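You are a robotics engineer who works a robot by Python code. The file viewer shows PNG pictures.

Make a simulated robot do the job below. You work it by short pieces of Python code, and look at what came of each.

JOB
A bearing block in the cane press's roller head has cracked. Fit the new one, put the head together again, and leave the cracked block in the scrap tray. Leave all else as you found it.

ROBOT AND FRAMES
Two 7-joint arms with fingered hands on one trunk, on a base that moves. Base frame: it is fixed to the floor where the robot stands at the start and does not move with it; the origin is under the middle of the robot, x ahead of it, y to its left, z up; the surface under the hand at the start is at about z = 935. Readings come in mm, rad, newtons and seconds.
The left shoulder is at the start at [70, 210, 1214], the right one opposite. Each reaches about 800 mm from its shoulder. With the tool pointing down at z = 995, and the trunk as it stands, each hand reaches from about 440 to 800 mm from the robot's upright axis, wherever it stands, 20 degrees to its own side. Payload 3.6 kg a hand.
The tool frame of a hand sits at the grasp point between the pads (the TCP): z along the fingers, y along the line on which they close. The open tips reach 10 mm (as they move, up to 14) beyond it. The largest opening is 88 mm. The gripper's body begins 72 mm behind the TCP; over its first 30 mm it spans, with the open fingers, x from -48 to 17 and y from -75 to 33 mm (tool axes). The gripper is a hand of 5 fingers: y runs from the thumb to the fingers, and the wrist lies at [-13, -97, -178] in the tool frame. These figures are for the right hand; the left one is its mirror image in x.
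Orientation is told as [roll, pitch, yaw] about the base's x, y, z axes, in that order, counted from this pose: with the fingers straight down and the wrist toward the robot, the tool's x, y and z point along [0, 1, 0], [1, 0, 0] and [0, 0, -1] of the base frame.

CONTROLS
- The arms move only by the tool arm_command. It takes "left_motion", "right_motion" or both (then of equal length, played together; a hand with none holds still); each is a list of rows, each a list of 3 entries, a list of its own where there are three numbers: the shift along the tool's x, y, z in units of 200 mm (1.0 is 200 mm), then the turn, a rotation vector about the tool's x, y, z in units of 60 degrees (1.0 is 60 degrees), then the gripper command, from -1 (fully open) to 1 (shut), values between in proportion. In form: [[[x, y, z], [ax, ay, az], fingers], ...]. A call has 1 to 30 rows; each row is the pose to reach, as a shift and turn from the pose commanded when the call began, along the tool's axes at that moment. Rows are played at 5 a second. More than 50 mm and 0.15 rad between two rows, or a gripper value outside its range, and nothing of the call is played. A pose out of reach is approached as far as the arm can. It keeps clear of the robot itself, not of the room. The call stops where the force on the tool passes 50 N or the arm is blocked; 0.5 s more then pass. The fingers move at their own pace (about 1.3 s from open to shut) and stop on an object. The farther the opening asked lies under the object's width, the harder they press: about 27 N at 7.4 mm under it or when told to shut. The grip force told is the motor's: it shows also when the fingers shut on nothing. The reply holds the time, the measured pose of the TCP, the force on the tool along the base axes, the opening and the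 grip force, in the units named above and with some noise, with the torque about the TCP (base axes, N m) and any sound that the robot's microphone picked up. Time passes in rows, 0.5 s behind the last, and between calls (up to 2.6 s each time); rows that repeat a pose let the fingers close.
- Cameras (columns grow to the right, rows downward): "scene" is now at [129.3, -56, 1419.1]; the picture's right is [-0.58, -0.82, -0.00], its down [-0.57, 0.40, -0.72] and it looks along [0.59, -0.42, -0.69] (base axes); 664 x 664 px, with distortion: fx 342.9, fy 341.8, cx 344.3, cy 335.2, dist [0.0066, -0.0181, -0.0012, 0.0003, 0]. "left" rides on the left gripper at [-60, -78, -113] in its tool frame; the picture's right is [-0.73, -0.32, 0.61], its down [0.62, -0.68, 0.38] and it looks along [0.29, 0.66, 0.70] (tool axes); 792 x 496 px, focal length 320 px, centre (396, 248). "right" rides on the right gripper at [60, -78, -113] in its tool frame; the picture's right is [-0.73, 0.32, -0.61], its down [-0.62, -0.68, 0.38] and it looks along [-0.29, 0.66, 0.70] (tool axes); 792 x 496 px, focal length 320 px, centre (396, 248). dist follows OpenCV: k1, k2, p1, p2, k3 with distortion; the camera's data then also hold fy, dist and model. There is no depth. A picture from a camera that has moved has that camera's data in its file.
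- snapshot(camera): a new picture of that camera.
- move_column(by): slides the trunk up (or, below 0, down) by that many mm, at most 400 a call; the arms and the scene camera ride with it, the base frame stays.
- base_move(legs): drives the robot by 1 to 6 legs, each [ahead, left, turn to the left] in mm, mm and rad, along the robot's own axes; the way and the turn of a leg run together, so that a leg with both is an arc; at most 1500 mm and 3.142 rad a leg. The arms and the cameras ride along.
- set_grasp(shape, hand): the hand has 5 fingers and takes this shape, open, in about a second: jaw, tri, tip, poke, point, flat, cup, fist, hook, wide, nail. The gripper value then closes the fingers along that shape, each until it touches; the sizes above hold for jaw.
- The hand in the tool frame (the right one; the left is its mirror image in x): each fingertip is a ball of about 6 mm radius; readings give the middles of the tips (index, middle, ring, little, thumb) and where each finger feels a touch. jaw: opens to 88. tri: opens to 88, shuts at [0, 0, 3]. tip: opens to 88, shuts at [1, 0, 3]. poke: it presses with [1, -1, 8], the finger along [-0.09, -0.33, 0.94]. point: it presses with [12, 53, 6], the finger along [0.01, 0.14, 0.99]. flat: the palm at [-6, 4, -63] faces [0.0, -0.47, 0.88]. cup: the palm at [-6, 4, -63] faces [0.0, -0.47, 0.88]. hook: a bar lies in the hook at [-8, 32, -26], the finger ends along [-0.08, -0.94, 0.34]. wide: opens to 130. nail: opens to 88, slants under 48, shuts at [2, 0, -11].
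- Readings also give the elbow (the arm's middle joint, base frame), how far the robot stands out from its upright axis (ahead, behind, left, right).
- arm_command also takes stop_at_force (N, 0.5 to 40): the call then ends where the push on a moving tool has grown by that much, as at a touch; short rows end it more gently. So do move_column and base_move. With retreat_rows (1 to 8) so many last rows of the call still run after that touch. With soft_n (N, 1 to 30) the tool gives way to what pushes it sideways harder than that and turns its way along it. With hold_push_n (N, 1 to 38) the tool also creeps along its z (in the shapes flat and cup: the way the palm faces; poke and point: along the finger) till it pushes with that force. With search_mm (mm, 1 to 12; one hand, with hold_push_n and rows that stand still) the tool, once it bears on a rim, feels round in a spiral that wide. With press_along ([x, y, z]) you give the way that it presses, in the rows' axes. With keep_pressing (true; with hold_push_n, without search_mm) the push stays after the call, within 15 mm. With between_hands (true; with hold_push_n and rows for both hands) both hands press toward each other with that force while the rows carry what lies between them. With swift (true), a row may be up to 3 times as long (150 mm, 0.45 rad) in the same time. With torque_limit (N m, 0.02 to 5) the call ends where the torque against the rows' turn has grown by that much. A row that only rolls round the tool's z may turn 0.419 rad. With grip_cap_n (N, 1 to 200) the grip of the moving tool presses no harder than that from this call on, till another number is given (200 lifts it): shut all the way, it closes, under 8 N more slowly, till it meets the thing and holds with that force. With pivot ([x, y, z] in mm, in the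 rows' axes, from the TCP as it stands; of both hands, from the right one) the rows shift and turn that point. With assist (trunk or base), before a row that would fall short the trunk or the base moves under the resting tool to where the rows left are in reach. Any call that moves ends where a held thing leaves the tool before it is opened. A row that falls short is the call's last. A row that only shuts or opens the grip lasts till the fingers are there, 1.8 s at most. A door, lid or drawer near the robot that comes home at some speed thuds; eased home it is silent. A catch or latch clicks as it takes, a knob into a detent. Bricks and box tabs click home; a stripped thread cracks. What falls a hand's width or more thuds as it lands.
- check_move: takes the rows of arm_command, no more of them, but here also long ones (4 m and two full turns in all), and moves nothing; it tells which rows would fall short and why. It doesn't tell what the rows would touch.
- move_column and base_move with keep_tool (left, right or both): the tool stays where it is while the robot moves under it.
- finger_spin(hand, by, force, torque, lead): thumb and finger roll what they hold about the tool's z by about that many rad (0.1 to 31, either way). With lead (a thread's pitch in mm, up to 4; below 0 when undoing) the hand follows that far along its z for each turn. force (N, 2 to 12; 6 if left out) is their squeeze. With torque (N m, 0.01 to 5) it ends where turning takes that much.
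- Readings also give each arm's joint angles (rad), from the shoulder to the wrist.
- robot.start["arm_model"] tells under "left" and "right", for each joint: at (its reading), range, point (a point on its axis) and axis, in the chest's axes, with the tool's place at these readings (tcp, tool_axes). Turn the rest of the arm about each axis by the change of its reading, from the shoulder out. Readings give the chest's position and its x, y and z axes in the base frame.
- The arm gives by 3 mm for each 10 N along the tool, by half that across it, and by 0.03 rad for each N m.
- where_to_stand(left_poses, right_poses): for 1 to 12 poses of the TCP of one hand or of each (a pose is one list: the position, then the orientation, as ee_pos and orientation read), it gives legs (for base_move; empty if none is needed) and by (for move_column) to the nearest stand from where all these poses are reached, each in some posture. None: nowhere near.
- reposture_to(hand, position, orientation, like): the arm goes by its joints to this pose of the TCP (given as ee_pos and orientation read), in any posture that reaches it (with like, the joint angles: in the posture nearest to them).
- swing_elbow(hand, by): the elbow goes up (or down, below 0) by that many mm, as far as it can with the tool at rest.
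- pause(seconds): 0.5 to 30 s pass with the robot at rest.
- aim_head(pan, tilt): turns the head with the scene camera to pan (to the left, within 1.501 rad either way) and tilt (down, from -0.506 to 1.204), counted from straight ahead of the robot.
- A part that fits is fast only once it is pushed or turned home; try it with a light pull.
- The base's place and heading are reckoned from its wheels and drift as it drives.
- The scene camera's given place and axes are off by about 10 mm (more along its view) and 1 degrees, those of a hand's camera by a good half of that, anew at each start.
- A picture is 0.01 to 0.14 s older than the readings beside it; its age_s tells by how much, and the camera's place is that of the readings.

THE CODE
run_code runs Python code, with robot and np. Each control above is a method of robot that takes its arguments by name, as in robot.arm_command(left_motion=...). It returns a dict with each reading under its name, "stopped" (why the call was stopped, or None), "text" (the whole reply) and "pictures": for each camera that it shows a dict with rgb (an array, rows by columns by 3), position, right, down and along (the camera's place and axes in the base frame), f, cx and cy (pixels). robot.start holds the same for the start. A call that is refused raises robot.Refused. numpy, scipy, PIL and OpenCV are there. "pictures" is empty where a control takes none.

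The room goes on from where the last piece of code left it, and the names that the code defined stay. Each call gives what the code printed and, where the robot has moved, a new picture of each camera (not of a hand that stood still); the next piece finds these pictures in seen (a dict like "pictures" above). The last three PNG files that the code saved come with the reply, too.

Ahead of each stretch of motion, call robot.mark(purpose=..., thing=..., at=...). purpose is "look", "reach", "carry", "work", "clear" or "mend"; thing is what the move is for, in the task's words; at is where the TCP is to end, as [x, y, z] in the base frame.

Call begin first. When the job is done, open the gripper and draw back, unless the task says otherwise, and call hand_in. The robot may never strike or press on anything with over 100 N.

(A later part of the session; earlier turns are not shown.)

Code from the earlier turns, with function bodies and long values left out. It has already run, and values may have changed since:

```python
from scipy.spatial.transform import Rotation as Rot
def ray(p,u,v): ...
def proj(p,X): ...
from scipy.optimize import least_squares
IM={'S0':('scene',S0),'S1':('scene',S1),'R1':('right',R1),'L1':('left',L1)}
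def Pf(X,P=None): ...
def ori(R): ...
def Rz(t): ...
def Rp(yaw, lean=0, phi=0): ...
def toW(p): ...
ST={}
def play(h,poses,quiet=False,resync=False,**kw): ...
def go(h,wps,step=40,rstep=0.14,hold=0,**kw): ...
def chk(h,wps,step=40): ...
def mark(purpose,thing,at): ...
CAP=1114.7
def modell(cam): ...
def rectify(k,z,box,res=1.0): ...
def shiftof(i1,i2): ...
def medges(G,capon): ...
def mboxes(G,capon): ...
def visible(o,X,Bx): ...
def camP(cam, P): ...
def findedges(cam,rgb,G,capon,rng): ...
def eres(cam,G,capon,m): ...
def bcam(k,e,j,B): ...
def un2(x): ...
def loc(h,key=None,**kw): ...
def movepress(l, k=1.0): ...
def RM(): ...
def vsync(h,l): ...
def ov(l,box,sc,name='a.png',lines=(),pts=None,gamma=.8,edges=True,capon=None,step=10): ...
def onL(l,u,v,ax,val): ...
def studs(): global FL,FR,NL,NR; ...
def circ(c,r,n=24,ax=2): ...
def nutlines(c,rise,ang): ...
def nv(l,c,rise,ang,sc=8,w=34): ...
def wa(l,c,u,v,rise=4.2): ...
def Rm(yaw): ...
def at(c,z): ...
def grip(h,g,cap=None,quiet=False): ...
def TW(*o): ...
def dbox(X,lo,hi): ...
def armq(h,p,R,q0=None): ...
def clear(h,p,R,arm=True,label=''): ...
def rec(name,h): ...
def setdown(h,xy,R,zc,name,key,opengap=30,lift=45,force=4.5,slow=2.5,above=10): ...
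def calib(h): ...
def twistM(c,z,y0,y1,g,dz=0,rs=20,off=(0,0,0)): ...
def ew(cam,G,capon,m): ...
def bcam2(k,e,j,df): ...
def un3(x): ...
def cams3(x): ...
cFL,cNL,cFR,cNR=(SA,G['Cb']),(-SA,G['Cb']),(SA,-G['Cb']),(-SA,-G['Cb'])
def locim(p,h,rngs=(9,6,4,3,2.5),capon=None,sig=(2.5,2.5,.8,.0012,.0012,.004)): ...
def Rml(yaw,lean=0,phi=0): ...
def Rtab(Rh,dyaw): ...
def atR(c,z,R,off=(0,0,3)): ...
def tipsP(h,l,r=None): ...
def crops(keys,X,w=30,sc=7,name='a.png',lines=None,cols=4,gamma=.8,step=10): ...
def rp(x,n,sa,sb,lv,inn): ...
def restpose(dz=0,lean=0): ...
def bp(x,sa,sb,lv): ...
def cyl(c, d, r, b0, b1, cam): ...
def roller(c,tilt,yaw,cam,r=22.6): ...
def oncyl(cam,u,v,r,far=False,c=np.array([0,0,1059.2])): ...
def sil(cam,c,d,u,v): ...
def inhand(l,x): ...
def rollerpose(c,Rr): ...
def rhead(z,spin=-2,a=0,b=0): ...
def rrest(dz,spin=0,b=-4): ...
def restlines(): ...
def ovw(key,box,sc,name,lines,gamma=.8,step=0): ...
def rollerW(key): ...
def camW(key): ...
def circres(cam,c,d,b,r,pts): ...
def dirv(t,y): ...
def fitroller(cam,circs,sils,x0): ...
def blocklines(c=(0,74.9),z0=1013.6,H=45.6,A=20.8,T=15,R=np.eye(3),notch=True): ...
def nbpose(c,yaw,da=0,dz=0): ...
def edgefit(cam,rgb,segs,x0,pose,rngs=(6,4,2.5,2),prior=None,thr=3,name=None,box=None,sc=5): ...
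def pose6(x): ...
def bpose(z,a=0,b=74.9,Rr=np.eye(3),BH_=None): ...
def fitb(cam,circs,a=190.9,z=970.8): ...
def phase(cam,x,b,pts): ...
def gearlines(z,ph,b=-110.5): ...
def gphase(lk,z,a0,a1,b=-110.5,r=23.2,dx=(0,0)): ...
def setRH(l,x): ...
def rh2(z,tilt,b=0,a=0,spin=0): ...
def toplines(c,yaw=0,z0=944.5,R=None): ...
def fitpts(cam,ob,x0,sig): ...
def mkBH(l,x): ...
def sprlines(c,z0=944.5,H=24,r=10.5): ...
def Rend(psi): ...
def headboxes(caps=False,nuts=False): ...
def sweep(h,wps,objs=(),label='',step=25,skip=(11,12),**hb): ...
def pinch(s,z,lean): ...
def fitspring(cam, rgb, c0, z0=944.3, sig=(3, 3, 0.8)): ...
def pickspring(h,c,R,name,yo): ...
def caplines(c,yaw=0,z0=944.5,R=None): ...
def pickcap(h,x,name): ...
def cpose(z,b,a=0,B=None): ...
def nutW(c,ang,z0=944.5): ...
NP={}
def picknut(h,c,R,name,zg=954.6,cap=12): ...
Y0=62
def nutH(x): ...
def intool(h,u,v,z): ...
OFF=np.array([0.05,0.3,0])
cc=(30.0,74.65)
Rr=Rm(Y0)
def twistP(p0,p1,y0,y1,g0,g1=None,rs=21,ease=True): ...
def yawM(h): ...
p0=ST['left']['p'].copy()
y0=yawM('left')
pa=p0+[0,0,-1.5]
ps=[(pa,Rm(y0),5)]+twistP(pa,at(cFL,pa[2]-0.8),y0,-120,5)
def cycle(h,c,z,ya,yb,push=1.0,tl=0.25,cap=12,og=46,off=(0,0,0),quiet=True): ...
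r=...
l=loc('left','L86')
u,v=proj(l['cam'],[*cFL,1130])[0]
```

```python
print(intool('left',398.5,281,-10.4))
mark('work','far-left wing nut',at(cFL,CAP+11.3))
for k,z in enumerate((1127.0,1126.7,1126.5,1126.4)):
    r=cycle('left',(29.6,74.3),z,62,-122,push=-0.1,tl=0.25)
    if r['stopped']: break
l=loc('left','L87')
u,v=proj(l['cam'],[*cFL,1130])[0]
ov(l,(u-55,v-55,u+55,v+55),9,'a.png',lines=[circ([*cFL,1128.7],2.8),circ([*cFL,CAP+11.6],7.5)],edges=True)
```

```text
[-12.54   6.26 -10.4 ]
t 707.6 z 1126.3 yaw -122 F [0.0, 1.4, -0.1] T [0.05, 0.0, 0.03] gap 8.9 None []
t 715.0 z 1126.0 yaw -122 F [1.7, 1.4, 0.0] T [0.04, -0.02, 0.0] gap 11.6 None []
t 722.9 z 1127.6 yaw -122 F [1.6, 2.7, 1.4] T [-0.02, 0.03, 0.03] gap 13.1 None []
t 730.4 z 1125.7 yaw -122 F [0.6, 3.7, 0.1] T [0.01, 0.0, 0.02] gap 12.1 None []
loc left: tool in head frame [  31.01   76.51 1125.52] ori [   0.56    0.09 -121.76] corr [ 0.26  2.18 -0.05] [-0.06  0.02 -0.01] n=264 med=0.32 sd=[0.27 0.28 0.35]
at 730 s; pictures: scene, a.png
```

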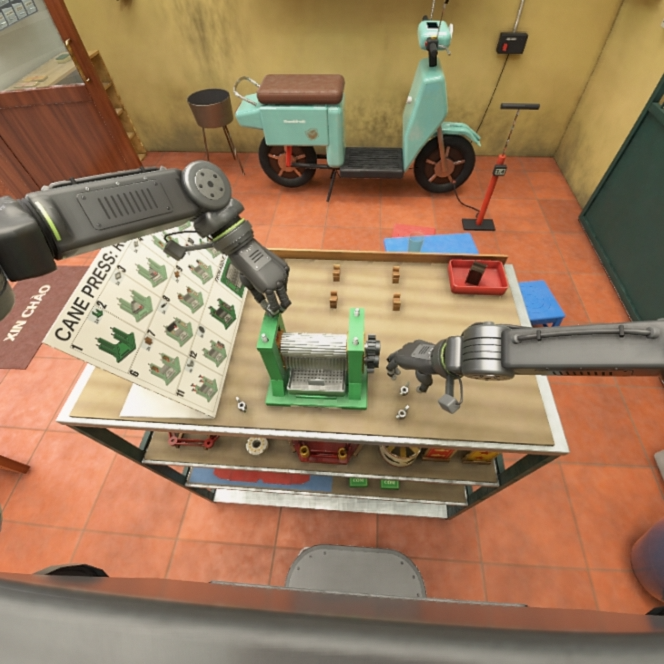

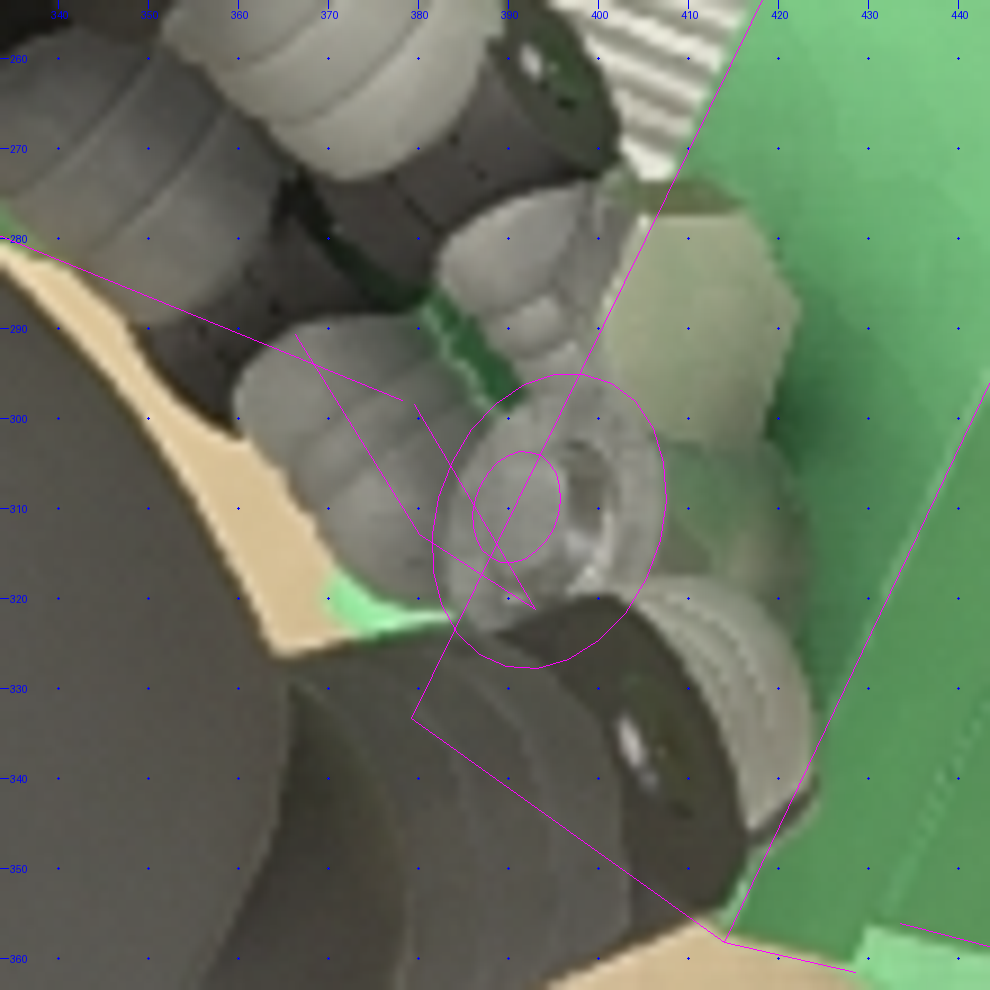

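```python
u,v=proj(l['cam'],Pf(toW([*NP['NL'][0],955.5])))[0]
ov(l,(u-30,v-30,u+30,v+30),9,'a.png',lines=[[Pf(toW(q)) for q in ln] for ln in nutW(*NP['NL'])],edges=False)
lr=loc('right')
```

```text
loc right: tool in head frame [ -30.95 -174.71  992.83] ori [ 0.03  0.13 54.35] corr [-0.07  1.61 -1.54] [ 0.    0.06 -0.06] n=102 med=0.61 sd=[0.49 0.53 0.26]
at 730 s; pictures: a.png
```

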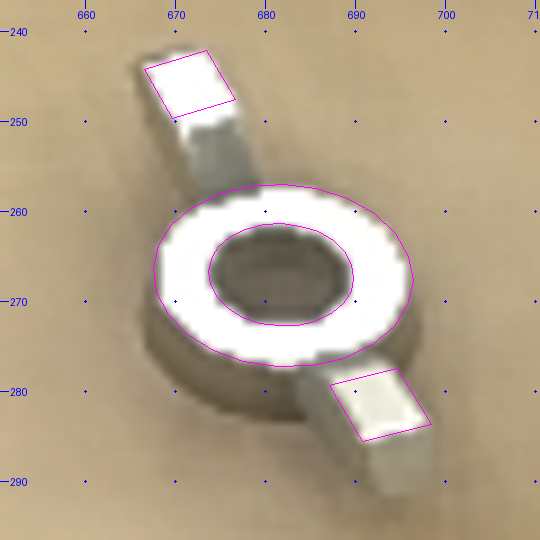

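```python
r=cycle('left',(29.4,73.5),1126.4,62,-122,push=-0.3,tl=0.2)
print(r['left_fingertips'],r.get('left_touch'))
l=loc('left','L88')
u,v=proj(l['cam'],[*cFL,1130])[0]
ov(l,(u-55,v-55,u+55,v+55),9,'a.png',lines=[circ([*cFL,1128.7],2.8),circ([*cFL,CAP+11.0],7.5)],edges=False)
```

```text
t 737.7 z 1126.3 yaw -122 F [0.3, 4.0, 1.9] T [-0.01, 0.01, 0.06] gap 10.4 None []
[[-6.8, 10.5, 3.4], [7.9, 11.2, 3.6], [21.1, -3.9, -55.3], [31.3, -4.5, -59.1], [-2.0, -9.3, 1.8]] [[-8.1, 7.3, 3.0], [5.4, 7.6, 6.9], None, None, [-0.8, -5.4, 1.6]]
loc left: tool in head frame [  31.45   76.93 1126.11] ori [   0.4     0.49 -122.16] corr [0.55 2.04 0.06] [-0.05  0.05 -0.07] n=264 med=0.45 sd=[0.26 0.28 0.34]
at 738 s; pictures: scene, a.png
```

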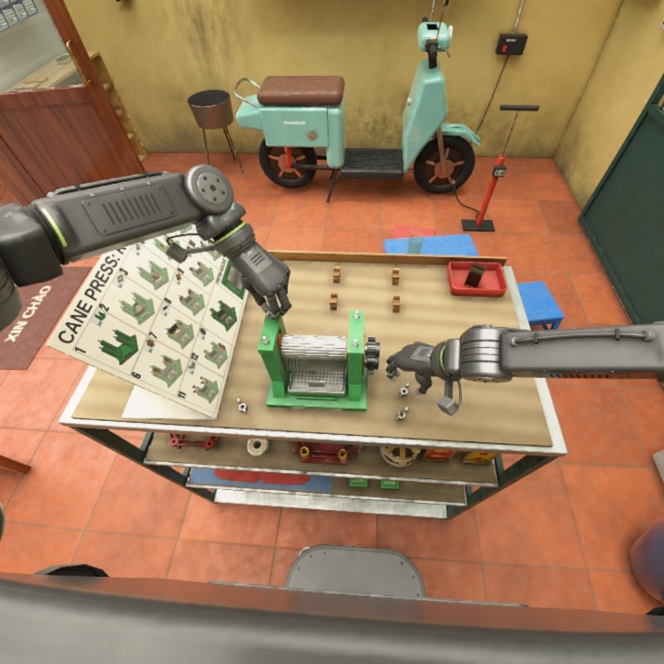

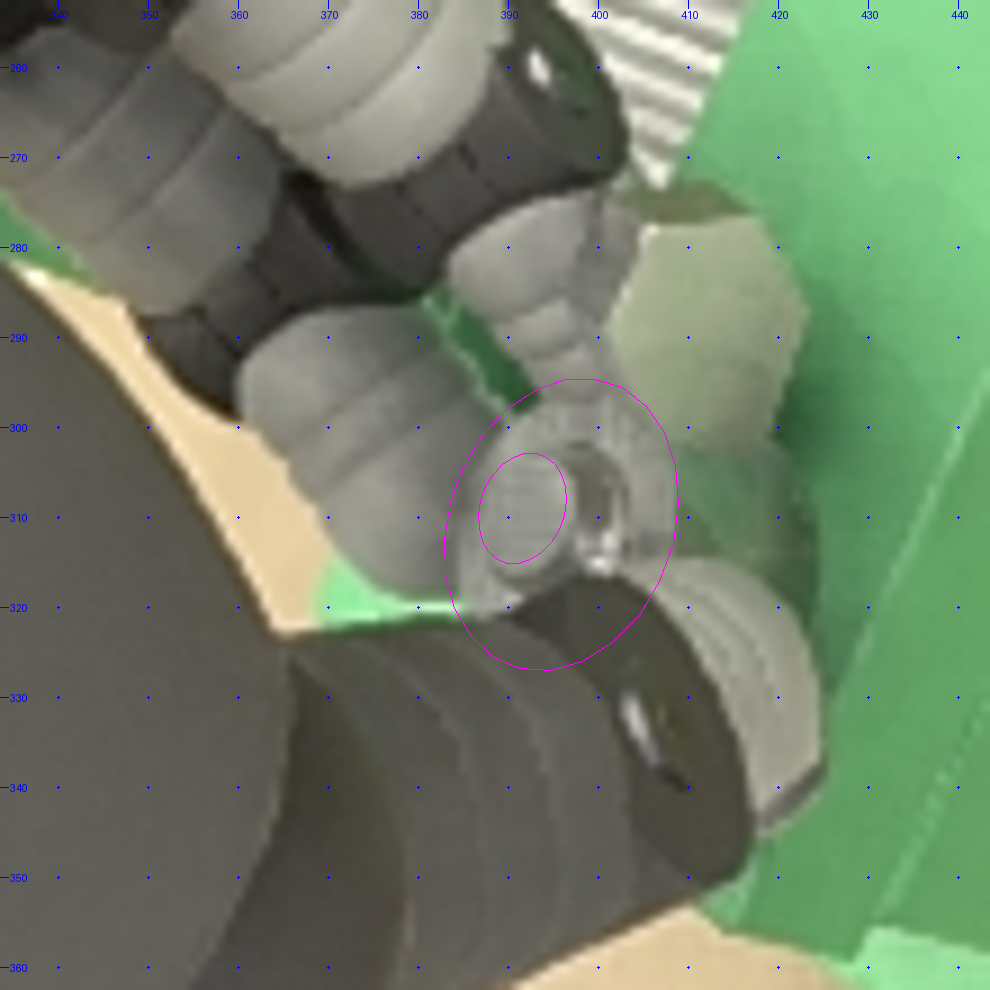

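```python
def snug(h,c,z,ya,yb,tl=0.3,cap=18,og=46,off=(0,0,0),rs=7):
    p0=ST[h]['p'].copy();y0=yawM(h);R0_=ST[h]['R'].copy()
    pz=at(c,z)-Rm(ya)@np.array(off,float)
    back=twistP(p0,pz,y0,ya,og)
    back[-1]=(back[-1][0],back[-1][1],30);back[-2]=(back[-2][0],back[-2][1],40)
    r=play(h,[(p0,R0_,og)]+back+[(pz,Rm(ya),5)],grip_cap_n=cap,quiet=True)
    if r['stopped']: print(r['text']);return r
    print('gripped',r[h+'_force'],r[h+'_ft_torque'],r[h+'_finger_gap'],r[h+'_gripper_force'])
    tw=twistP(pz,at(c,z)-Rm(yb)@np.array(off,float),ya,yb,5,rs=rs,ease=False)
    r=play(h,tw,torque_limit=tl);print(r[h+'_fingertips'],'yaw',yawM(h))
    return r
r=snug('left',(29.6,74.0),1126.2,58,-110)
l=loc('left','L89')
u,v=proj(l['cam'],[*cFL,1130])[0]
ov(l,(u-55,v-55,u+55,v+55),9,'a.png',lines=[circ([*cFL,1128.7],2.8),circ([*cFL,CAP+11.0],7.5)],edges=False)
```

```text
gripped [-2.4, 0.1, 4.3] [-0.07, 0.07, 0.07] 9.0 17.7
t=750.7 left P=[  25.65   66.66 1131.1 ] ori=[   0.23    0.06 -108.  ] F=[ 4.57 -2.55 -0.9 ] T=[ 0.01 -0.01  0.33] gap=8.8 gf=14.2 stop=stopped in row 24 (left hand): the torque grew by the amount asked; the commanded pose is now the measured one | cam P=[  26.11   68.06 1131.96] cmd=[  25.88   67.36 1131.53]
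   > left_touch: [[-7.3, 11.3, 4.6], -, -, -, [-10.6, -6.5, 7.0]]
   > left joints allow a turn about the tool's z of: [0.698, -0.873]
   > stopped in row 24 (left hand): the torque grew by the amount asked; the commanded pose is now the measured one
[[-5.8, 11.4, 3.7], [8.5, 2.0, -1.2], [21.1, -4.1, -55.2], [31.8, -5.1, -58.1], [-13.4, -6.0, -0.1]] yaw -108.42473293018661
loc left: tool in head frame [  36.08   72.21 1131.31] ori [   0.33    0.05 -108.48] corr [ 0.91  0.65 -0.67] [-0.01 -0.02 -0.05] n=310 med=0.48 sd=[0.25 0.24 0.29]
at 751 s; pictures: scene, right, left, a.png
```

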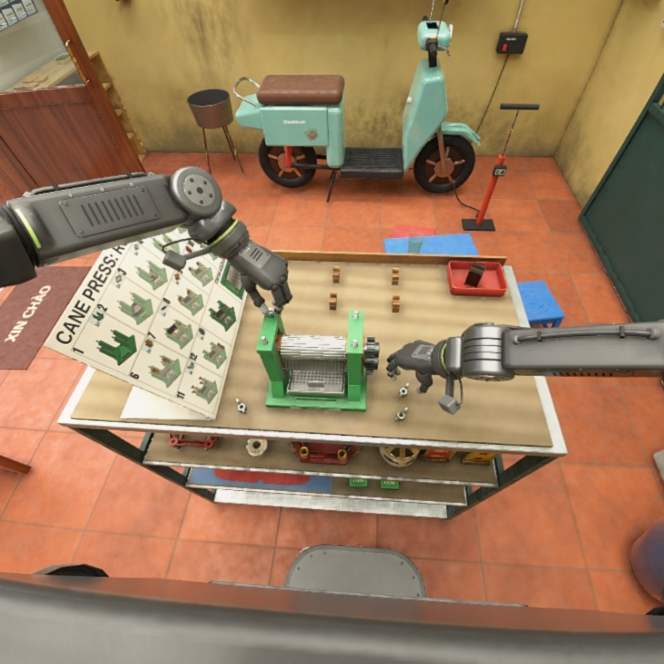

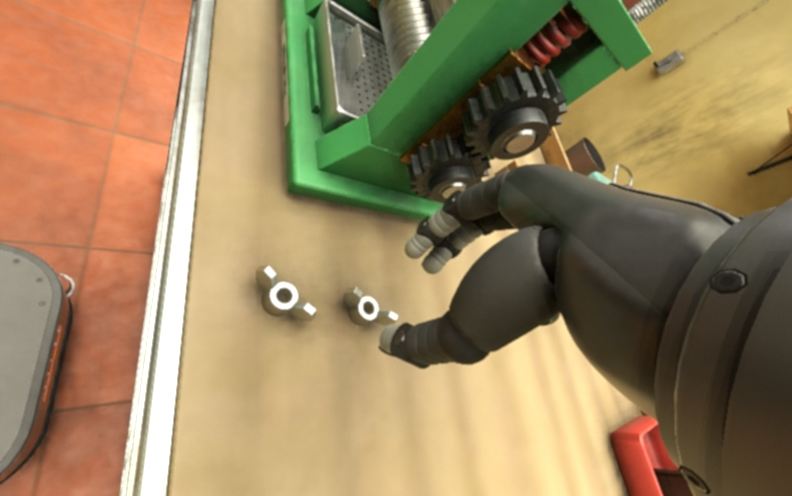

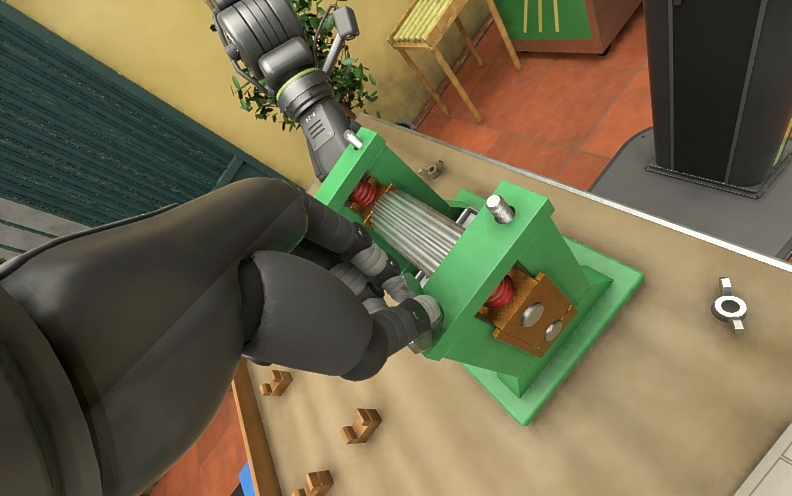

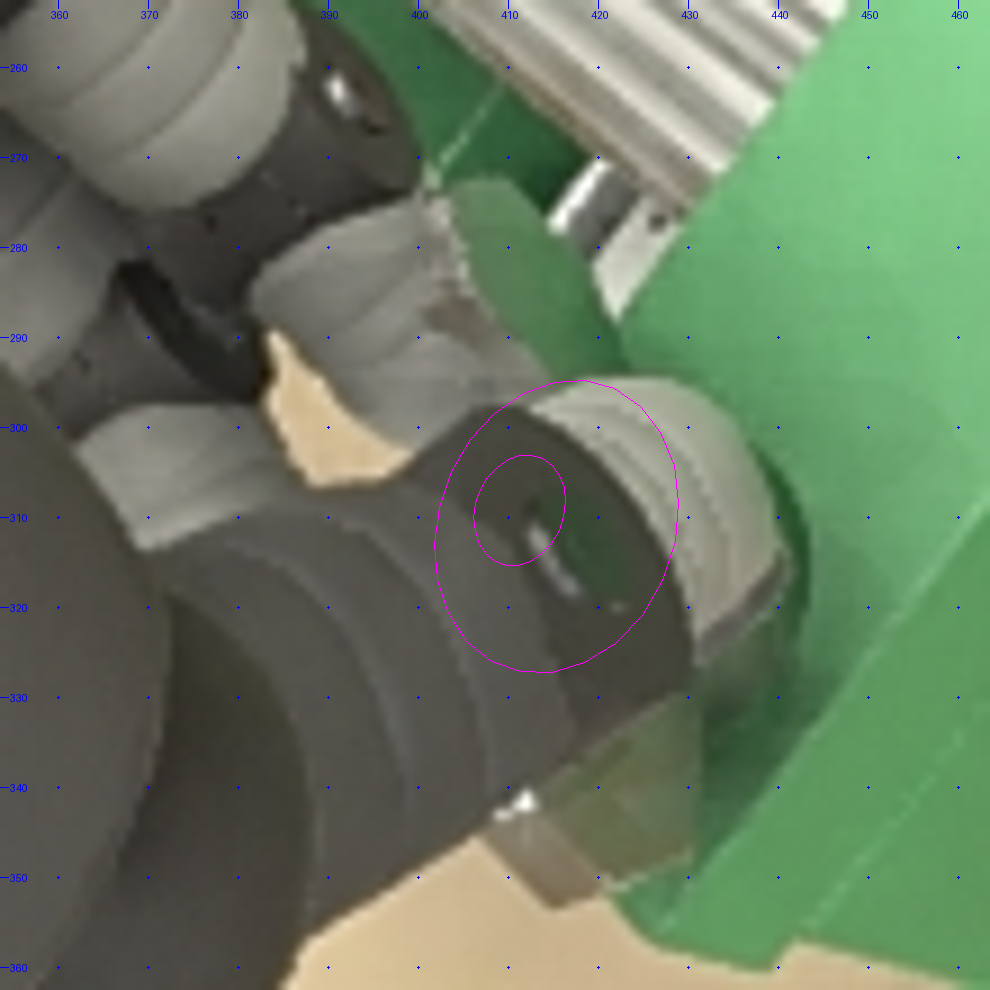

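```python
print(wa(l,cFL,403,279,0),wa(l,cFL,408,344,0))
mark('clear','far-left wing nut',ST['left']['p']+[0,0,35])
r=grip('left',40,quiet=True);print(r['left_fingertips'],r['left_force'],r['left_ft_torque'])
p0=ST['left']['p'].copy()
r=go('left',[(p0+[0,0,14],None,None),(p0+[-4,4,32],Rm(-104),None)],step=15,stop_at_force=8)
l=loc('left','L90')
u,v=proj(l['cam'],[*cFL,1126])[0]
ov(l,(u-55,v-55,u+55,v+55),9,'a.png',lines=nutlines(cFL,0,90),edges=False)
```

```text
(np.float64(-129.5), np.float64(13.2)) (np.float64(52.5), np.float64(16.4))
[[-8.3, 26.5, 2.7], [6.5, 25.3, 2.3], [20.6, -6.5, -46.3], [29.9, -7.2, -52.5], [0.7, -26.4, 3.1]] [-0.5, -0.4, -0.8] [0.0, 0.01, 0.0]
t=755.4 left P=[  21.39   72.56 1165.3 ] ori=[  -0.06   -0.11 -104.27] F=[-0.66  0.42  0.3 ] T=[0.01 0.01 0.04] gap=40.4 gf=0.1 stop=None | cam P=[  21.43   72.74 1165.39] cmd=[  21.88   71.36 1163.53]
   > left joints allow a turn about the tool's z of: [0.524, -0.873]
loc left: tool in head frame [  31.36   77.25 1165.25] ori [   0.01   -0.06 -104.68] corr [ 1.07  1.07 -0.15] [-0.02  0.02 -0.16] n=339 med=0.27 sd=[0.26 0.25 0.33]
at 755 s; pictures: scene, right, left, a.png
```

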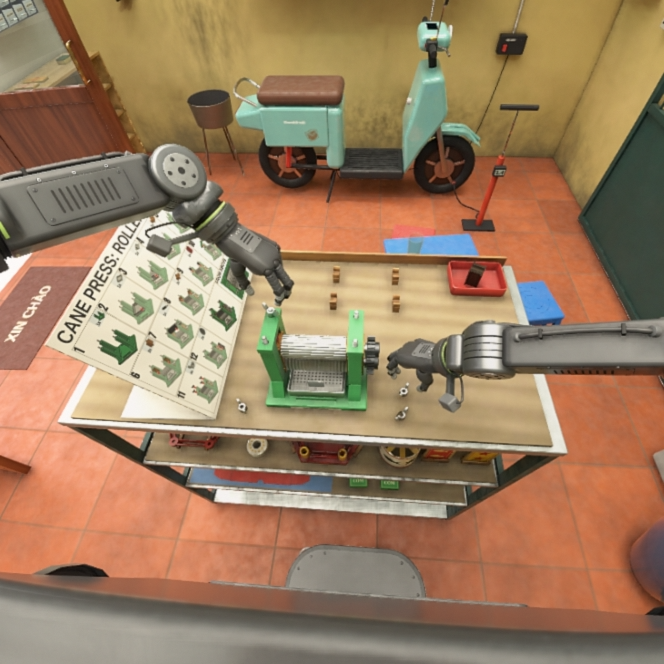

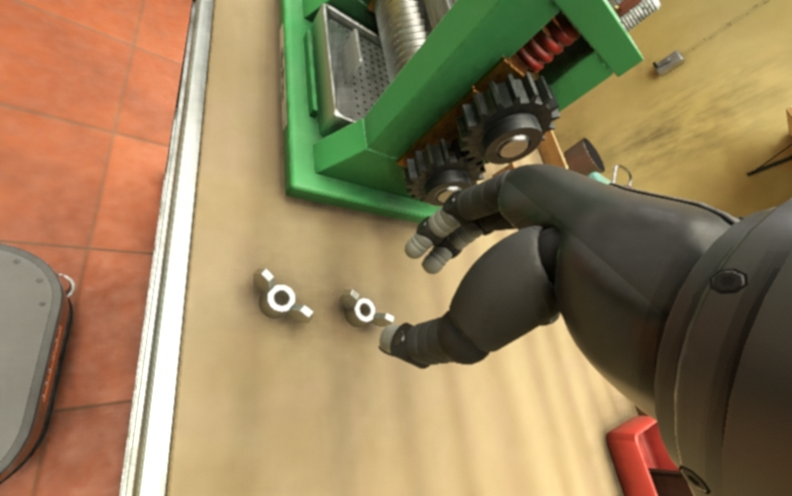

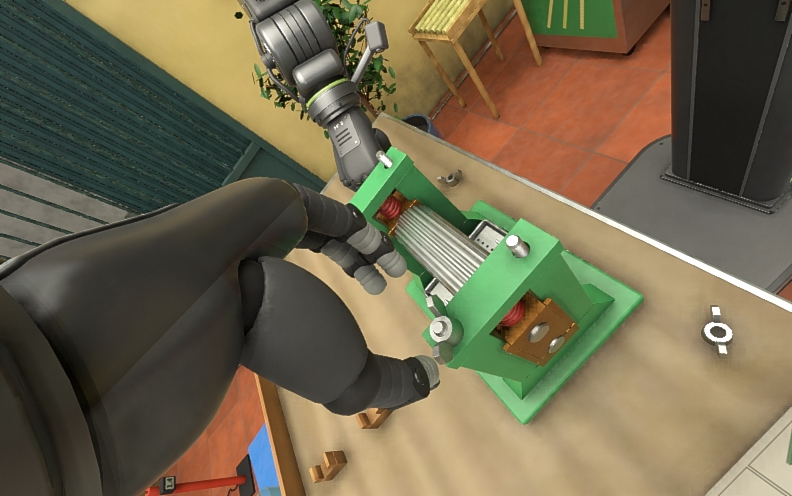

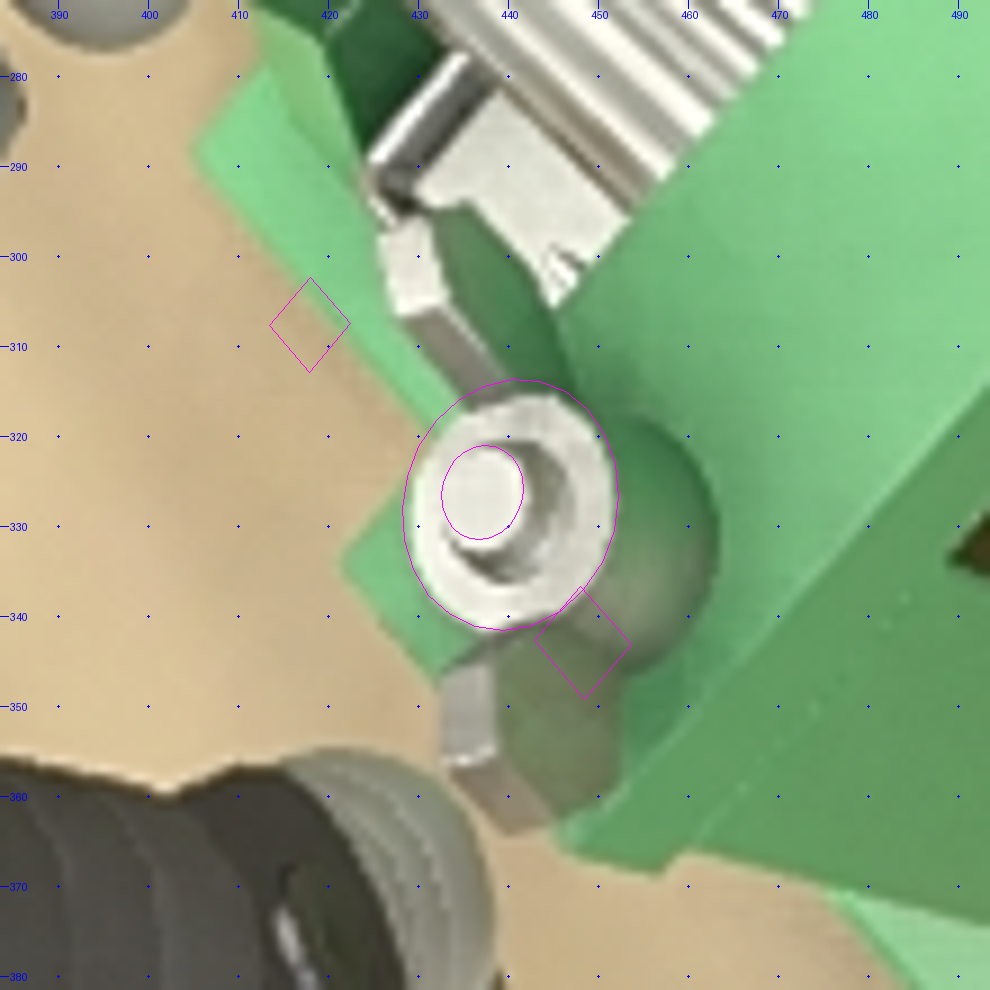

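```python
vsync('left',l)
c_,ang=NP['NL'];Rg=Rp(-46)
wps=[((-35,122,1162),Rp(-75),38),((*c_,1100),Rg,36),((*c_,982),Rg,34)]
sweep('left',wps,caps=True,nuts=True,label='down')
mark('reach','near-left wing nut',[*c_,954.5])
r=go('left',wps,step=36)
IM['L91']=('left',robot.snapshot(camera='left')['pictures']['left'])
cw=camW('L91');u,v=proj(cw,[*c_,955])[0]
ovw('L91',(u-60,v-60,u+60,v+60),8,'a.png',nutW(c_,ang),step=10)
```

```text
down 18 rows {'sheet': (32, 20, 17), 'head': (0, 18, 9), 'table': (28, 19, 17), 'ikmargin': (23, 0, 0)}
t=759.4 left P=[-89.33 142.83 979.4 ] ori=[  0.     0.06 -46.  ] F=[ 0.03 -0.1   0.3 ] T=[0.   0.02 0.  ] gap=34.3 gf=0.1 stop=None | cam P=[-90.43 143.2  981.64] cmd=[-89.13 142.38 982.  ]
   > left joints allow a turn about the tool's z of: [0.175, -1.222]
at 759 s; pictures: scene, left, a.png
```

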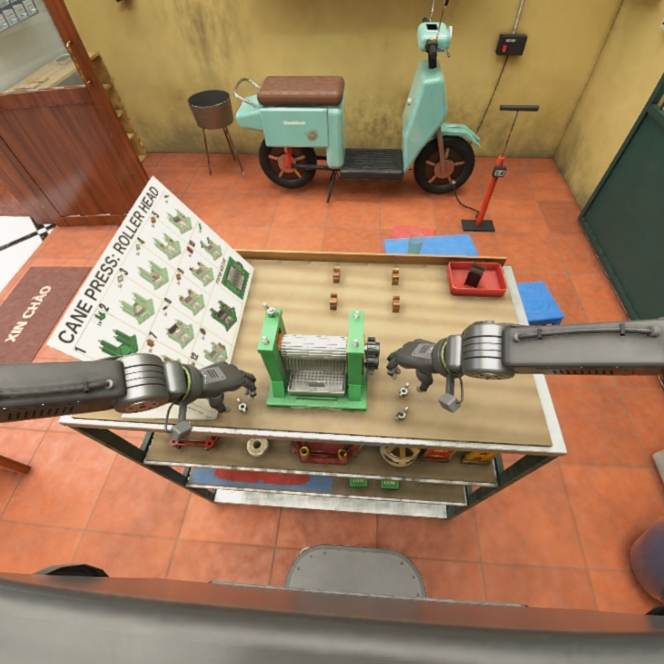

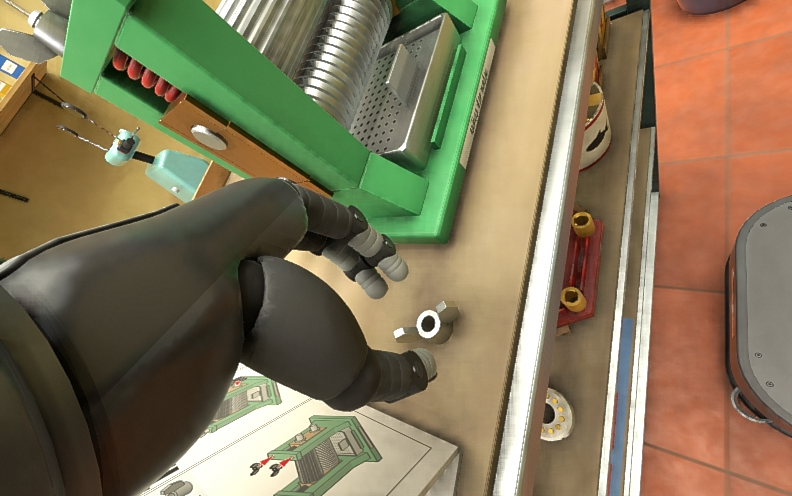

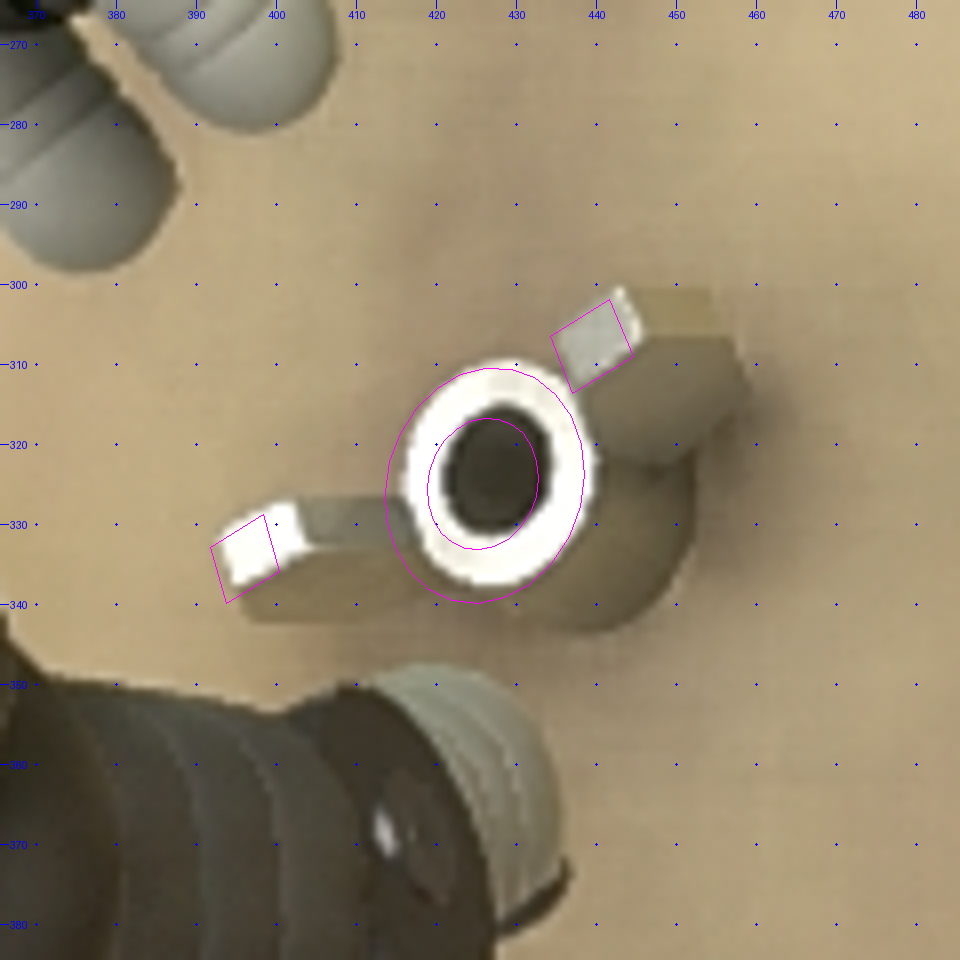

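```python
def onW(key,u,v,z):
    o,d=ray(camW(key),u,v);return o+d*(z-o[2])/d[2]
c2=onW('L91',427.7,323.3,955.5)[:2];print(c2)
r=picknut('left',c2,Rp(-48),'near-left wing nut',zg=954.2)
IM['L92']=('left',robot.snapshot(camera='left')['pictures']['left'])
cw=camW('L92');u,v=proj(cw,[*c2,955])[0]
ovw('L92',(u-50,v-50,u+50,v+50),8,'a.png',nutW(c2,ang),step=10)
p0=ST['left']['p'].copy()
wps=[(p0+[0,0,60],None,None),((-84,140,1105),Rp(-32),None),((-66,114,1160),Rp(10),None),(at(cNL,1157),Rm(Y0-6),None),(at(cNL,1146),Rm(Y0),None)]
sweep('left',wps,caps=True,label='carry',objs=[('nutFL',at(cFL,CAP)-[19,19,0],at(cFL,CAP)+[19,19,19])])
```

```text
[-90.04 141.35]
t=761.2 left P=[-90.78 139.44 953.8 ] ori=[  0.06  -0.23 -48.06] F=[ 0.65 -0.74 -0.1 ] T=[ 0.02  0.01 -0.01] gap=28.5 gf=0.2 stop=None | cam P=[-89.52 140.83 953.88] cmd=[-90.71 142.09 954.2 ]
   > left_touch: [-, -, -, -, [-2.6, -23.7, 10.3]]
   > left joints allow a turn about the tool's z of: [0.175, -1.396]
t=762.6 left P=[-90.27 139.49 953.4 ] ori=[  0.23  -0.34 -48.18] F=[-0.4   0.61  2.6 ] T=[ 0.02 -0.03  0.01] gap=14.5 gf=11.5 stop=None | cam P=[-89.05 140.98 953.46] cmd=[-90.71 142.09 954.2 ]
   > left_mean force: [-0.25, 0.5, 1.08]
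   > left_touch: [[-4.0, 6.9, 2.7], [4.9, 8.1, 5.3], -, -, [0.6, -5.1, 2.2]]
   > right_mean force: [0.07, -0.06, 0.07]
   > left joints allow a turn about the tool's z of: [0.175, -1.396]
[[-7.0, 10.9, 1.9], [8.6, 11.1, 2.4], [21.0, -6.7, -52.8], [29.8, -6.9, -56.9], [-1.3, -9.2, 0.8]]
carry 26 rows {'sheet': (24, 20, 0), 'head': (14, 18, 0), 'table': (13, 19, 0), 'nutFL': (23, 19, 25), 'ikmargin': (-6, 0, 15)}
at 763 s; pictures: scene, left, a.png
```

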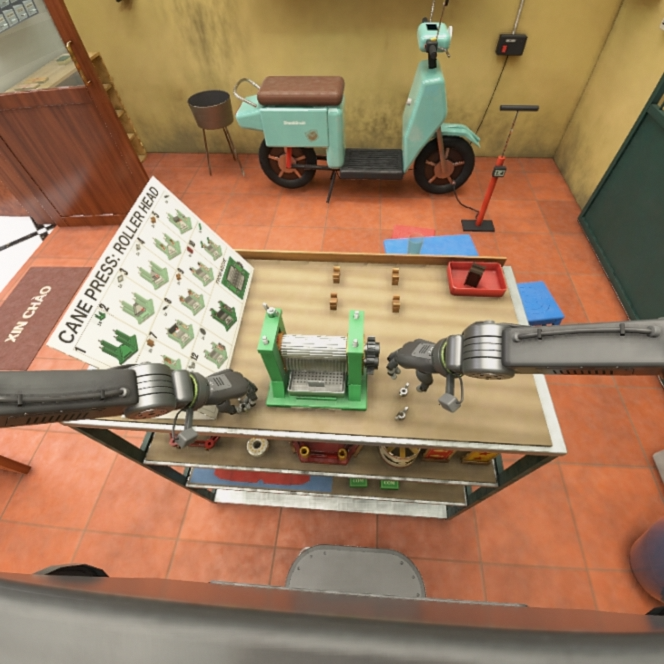

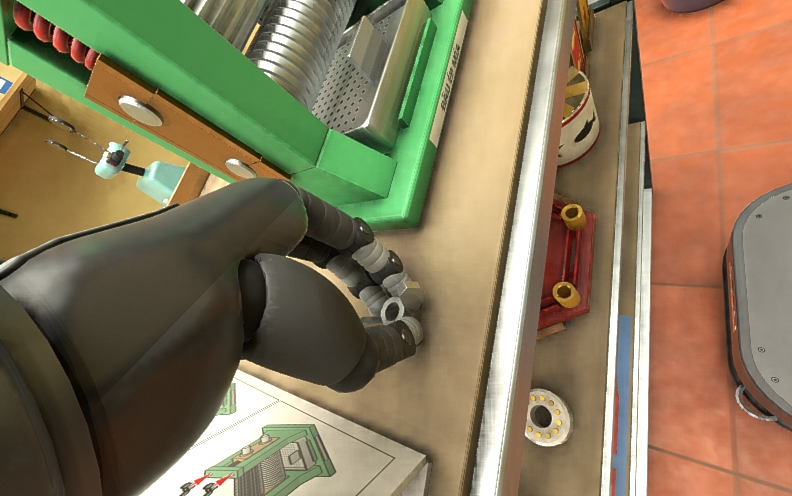

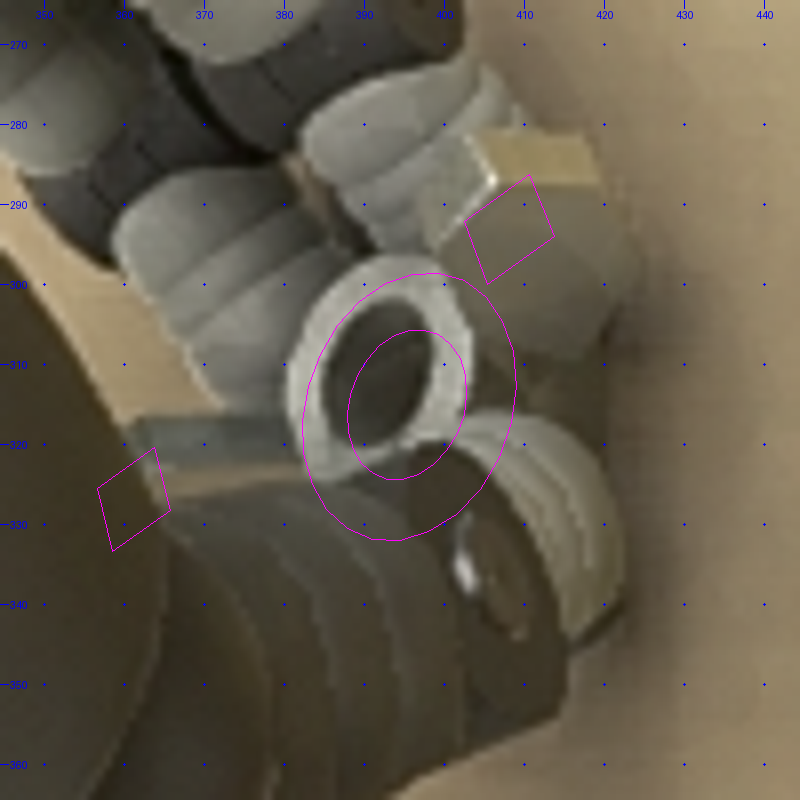

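```python
wps=[(p0+[0,0,60],None,None),((-80,138,1105),Rp(-34),None),((-55,108,1154),Rp(5),None),(at(cNL,1153),Rm(Y0-8),None),(at(cNL,1144),Rm(Y0),None)]
sweep('left',wps,caps=True,label='carry',objs=[('nutFL',at(cFL,CAP)-[19,19,0],at(cFL,CAP)+[19,19,19])]);chk('left',wps)
```

```text
carry 25 rows {'sheet': (24, 20, 0), 'head': (14, 18, 0), 'table': (13, 19, 0), 'nutFL': (22, 19, 23), 'ikmargin': (-2, 0, 15)}
every row is in reach
left fingertips at the last pose, as now bent (base frame): [[515.0, -103.0, 1141.0], [504.0, -92.0, 1141.0], [483.0, -95.0, 1196.0], [476.0, -89.0, 1200.0], [497.0, -113.0, 1142.0]]
at 763 s; pictures: scene
```

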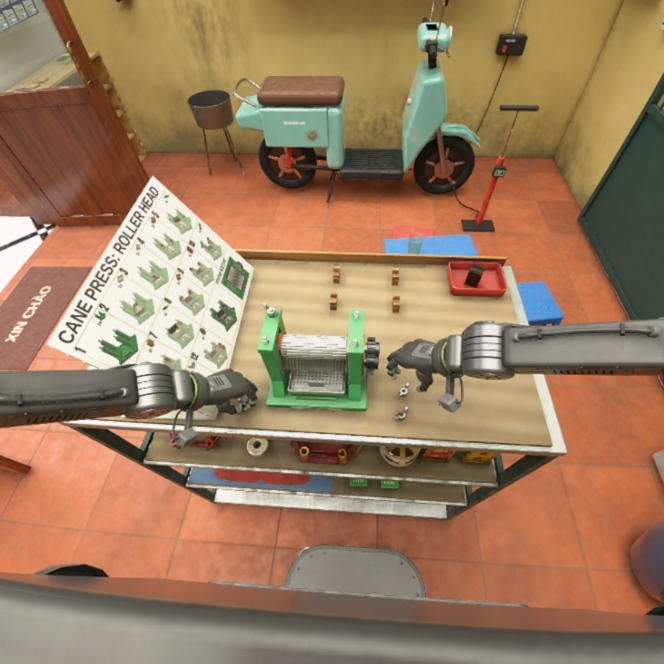

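```python
mark('carry','near-left wing nut',at(cNL,CAP+14))
r=go('left',wps,step=36)
l=loc('left','L93')
u,v=proj(l['cam'],[*cNL,1138])[0]
ov(l,(u-55,v-55,u+55,v+55),9,'a.png',lines=[circ([*cNL,1128.7],2.8),circ([*cNL,1127.5],4),circ([*cNL,CAP],4),circ([*cFL,1128.7],2.8)],edges=True)
print(r['left_fingertips'])
```

```text
t=767.6 left P=[ -39.96   67.66 1143.4 ] ori=[-0.11  0.   62.12] F=[-0.17 -0.47 -0.2 ] T=[0.01 0.03 0.01] gap=12.2 gf=11.7 stop=None | cam P=[ -40.32   69.27 1144.69] cmd=[ -39.12   70.71 1144.  ]
   > left_touch: [[-3.9, 8.4, 3.2], [5.8, 8.1, 3.8], -, -, [0.1, -5.2, 2.4]]
   > left joints allow a turn about the tool's z of: [1.745, -0.698]
loc left: tool in head frame [ -29.93   72.86 1143.61] ori [-0.06  0.14 61.74] corr [ 1.24 -0.42 -0.94] [-0.09  0.   -0.03] n=188 med=0.44 sd=[0.4  0.36 0.43]
[[-7.2, 10.1, 1.9], [8.6, 11.1, 2.4], [21.2, -3.7, -54.4], [31.0, -3.9, -60.5], [-0.3, -9.3, 1.0]]
at 768 s; pictures: scene, left, a.png
```

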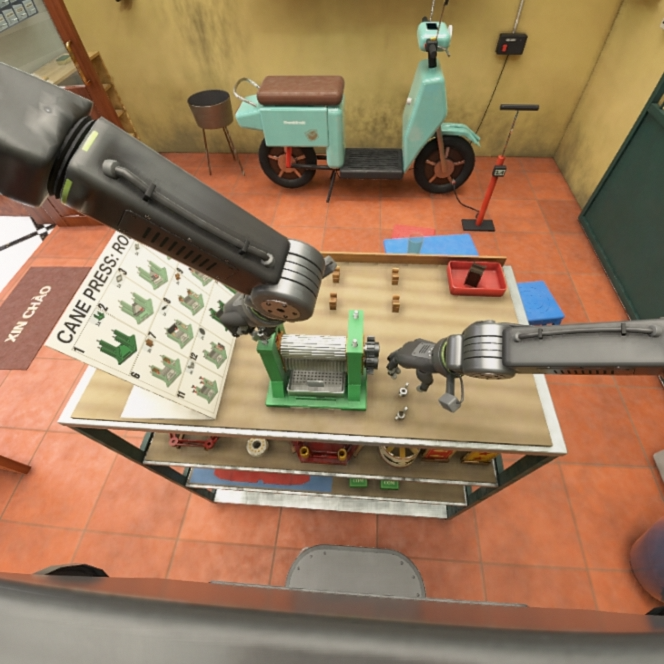

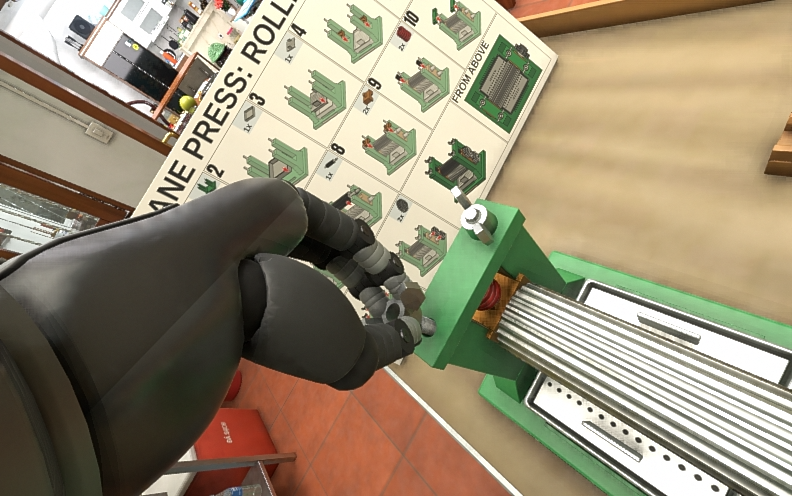

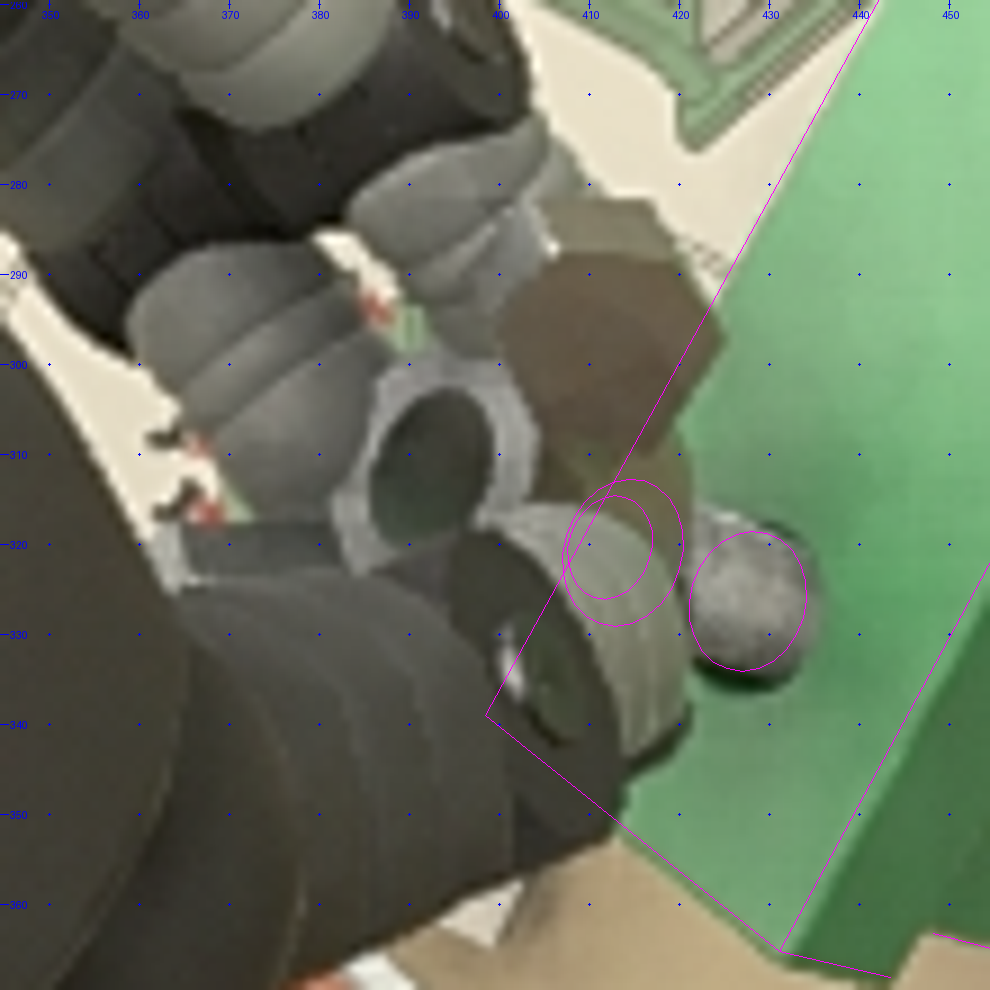

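```python
cw=camW('L91');angNL=NP['NL'][1]
un=np.array([np.cos(np.radians(angNL)),np.sin(np.radians(angNL)),0]);nn=np.array([-un[1],un[0],0]);o_=np.array([*c2,944.5])
for uv in ((437.3,312.8),(446,306.6),(456.5,306.9),(459.3,313),(452,321.5),(394.5,337.5),(404,333),(398,342.3)):
    o,d=ray(cw,*uv);t=((o_+2*nn-o)@nn)/(d@nn);X=o+d*t-o_;print(uv,round(X@un,2),round(X[2],2))
print(nn,cw['position']-o_)
```

```text
(437.3, 312.8) -10.53 19.21
(446, 306.6) -16.13 19.98
(456.5, 306.9) -18.83 14.16
(459.3, 313) -16.38 6.89
(452, 321.5) -9.45 2.69
(394.5, 337.5) 15.61 20.46
(404, 333) 10.25 19.28
(398, 342.3) 18.42 13.95
[-0.63  0.78  0.  ] [-94.56  12.41 150.06]
at 768 s; pictures: none, as the robot has not moved
```

```python
WV=[(10.4,19.25),(15.9,20.2),(18.6,14.05),(16.4,6.9)]
def nutmodel(x):
    R,t=pose6(x);L=[circ([0,0,11],7.1),circ([0,0,11],4.2),circ([0,0,0],7.9)]
    for sx in(1,-1):
        for sy in (2,-2): L.append([(sx*r_,sy,z_) for r_,z_ in [(7,11)]+WV+[(7.7,1.5)]])
    return [[R@np.array(q)+t for q in ln] for ln in L]
def fitnut(l,ob,ang,h='left'):
    x0=np.r_[l['p']+l['R']@np.array([0,1,9.]),0,0,np.radians(ang)]
    # small tilts composed with the yaw
    def P6(x): return Rot.from_rotvec([x[3],x[4],0]).as_matrix()@Rz(x[5]),x[:3]
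    def f(x):
        R,t=P6(x);cen=l['R'].T@(t+R@[0,0,6.5]-l['p'])
        return np.r_[(proj(l['cam'],np.array([o[0] for o in ob],float)@R.T+t)-np.array([o[1] for o in ob],float)).ravel()/.6,(cen-np.array(NCEN))/[.8,.8,1.],x[3:5]/.15]
    o=least_squares(f,x0,x_scale='jac');x=o.x;R,t=P6(x)
    print('bottom',t,'tilt',np.degrees(x[3:5]),'ang',np.degrees(x[5]),'sd',np.sqrt(np.diag(np.linalg.inv(o.jac.T@o.jac)))*[1,1,1,57,57,57],'res',o.fun.round(1))
    return np.r_[t,Rot.from_matrix(R).as_rotvec()]
NCEN=(0.4,2.0,2.5)
ob=[((0,0,11),(392.4,311.3)),((0,0,11),(392.4,311.3)),((-10.4,2,19.25),(399.6,295.6)),((-15.9,2,20.2),(406,288.4)),((-18.6,2,14.05),(419.5,288.4)),((-16.4,2,6.9),(424.8,297.5)),((10.4,2,19.25),(365.3,323.5))]
xn=fitnut(l,ob,158)
ov(l,(u-55,v-45,u+40,v+35),10,'a.png',lines=nutmodel(xn),edges=False)
```

```text
bottom [ -29.65   74.71 1133.52] tilt [-3.24 -0.05] ang 151.40372004349157 sd [0.33 0.59 0.62 1.24 0.95 0.81] res [-0.2  0.3 -0.2  0.3 -1.9  1.1  0.7 -0.8  0.7  0.5  1.6 -1.4 -0.6 -0.1  0.5  0.1  1.1 -0.4 -0. ]
at 768 s; pictures: a.png
```

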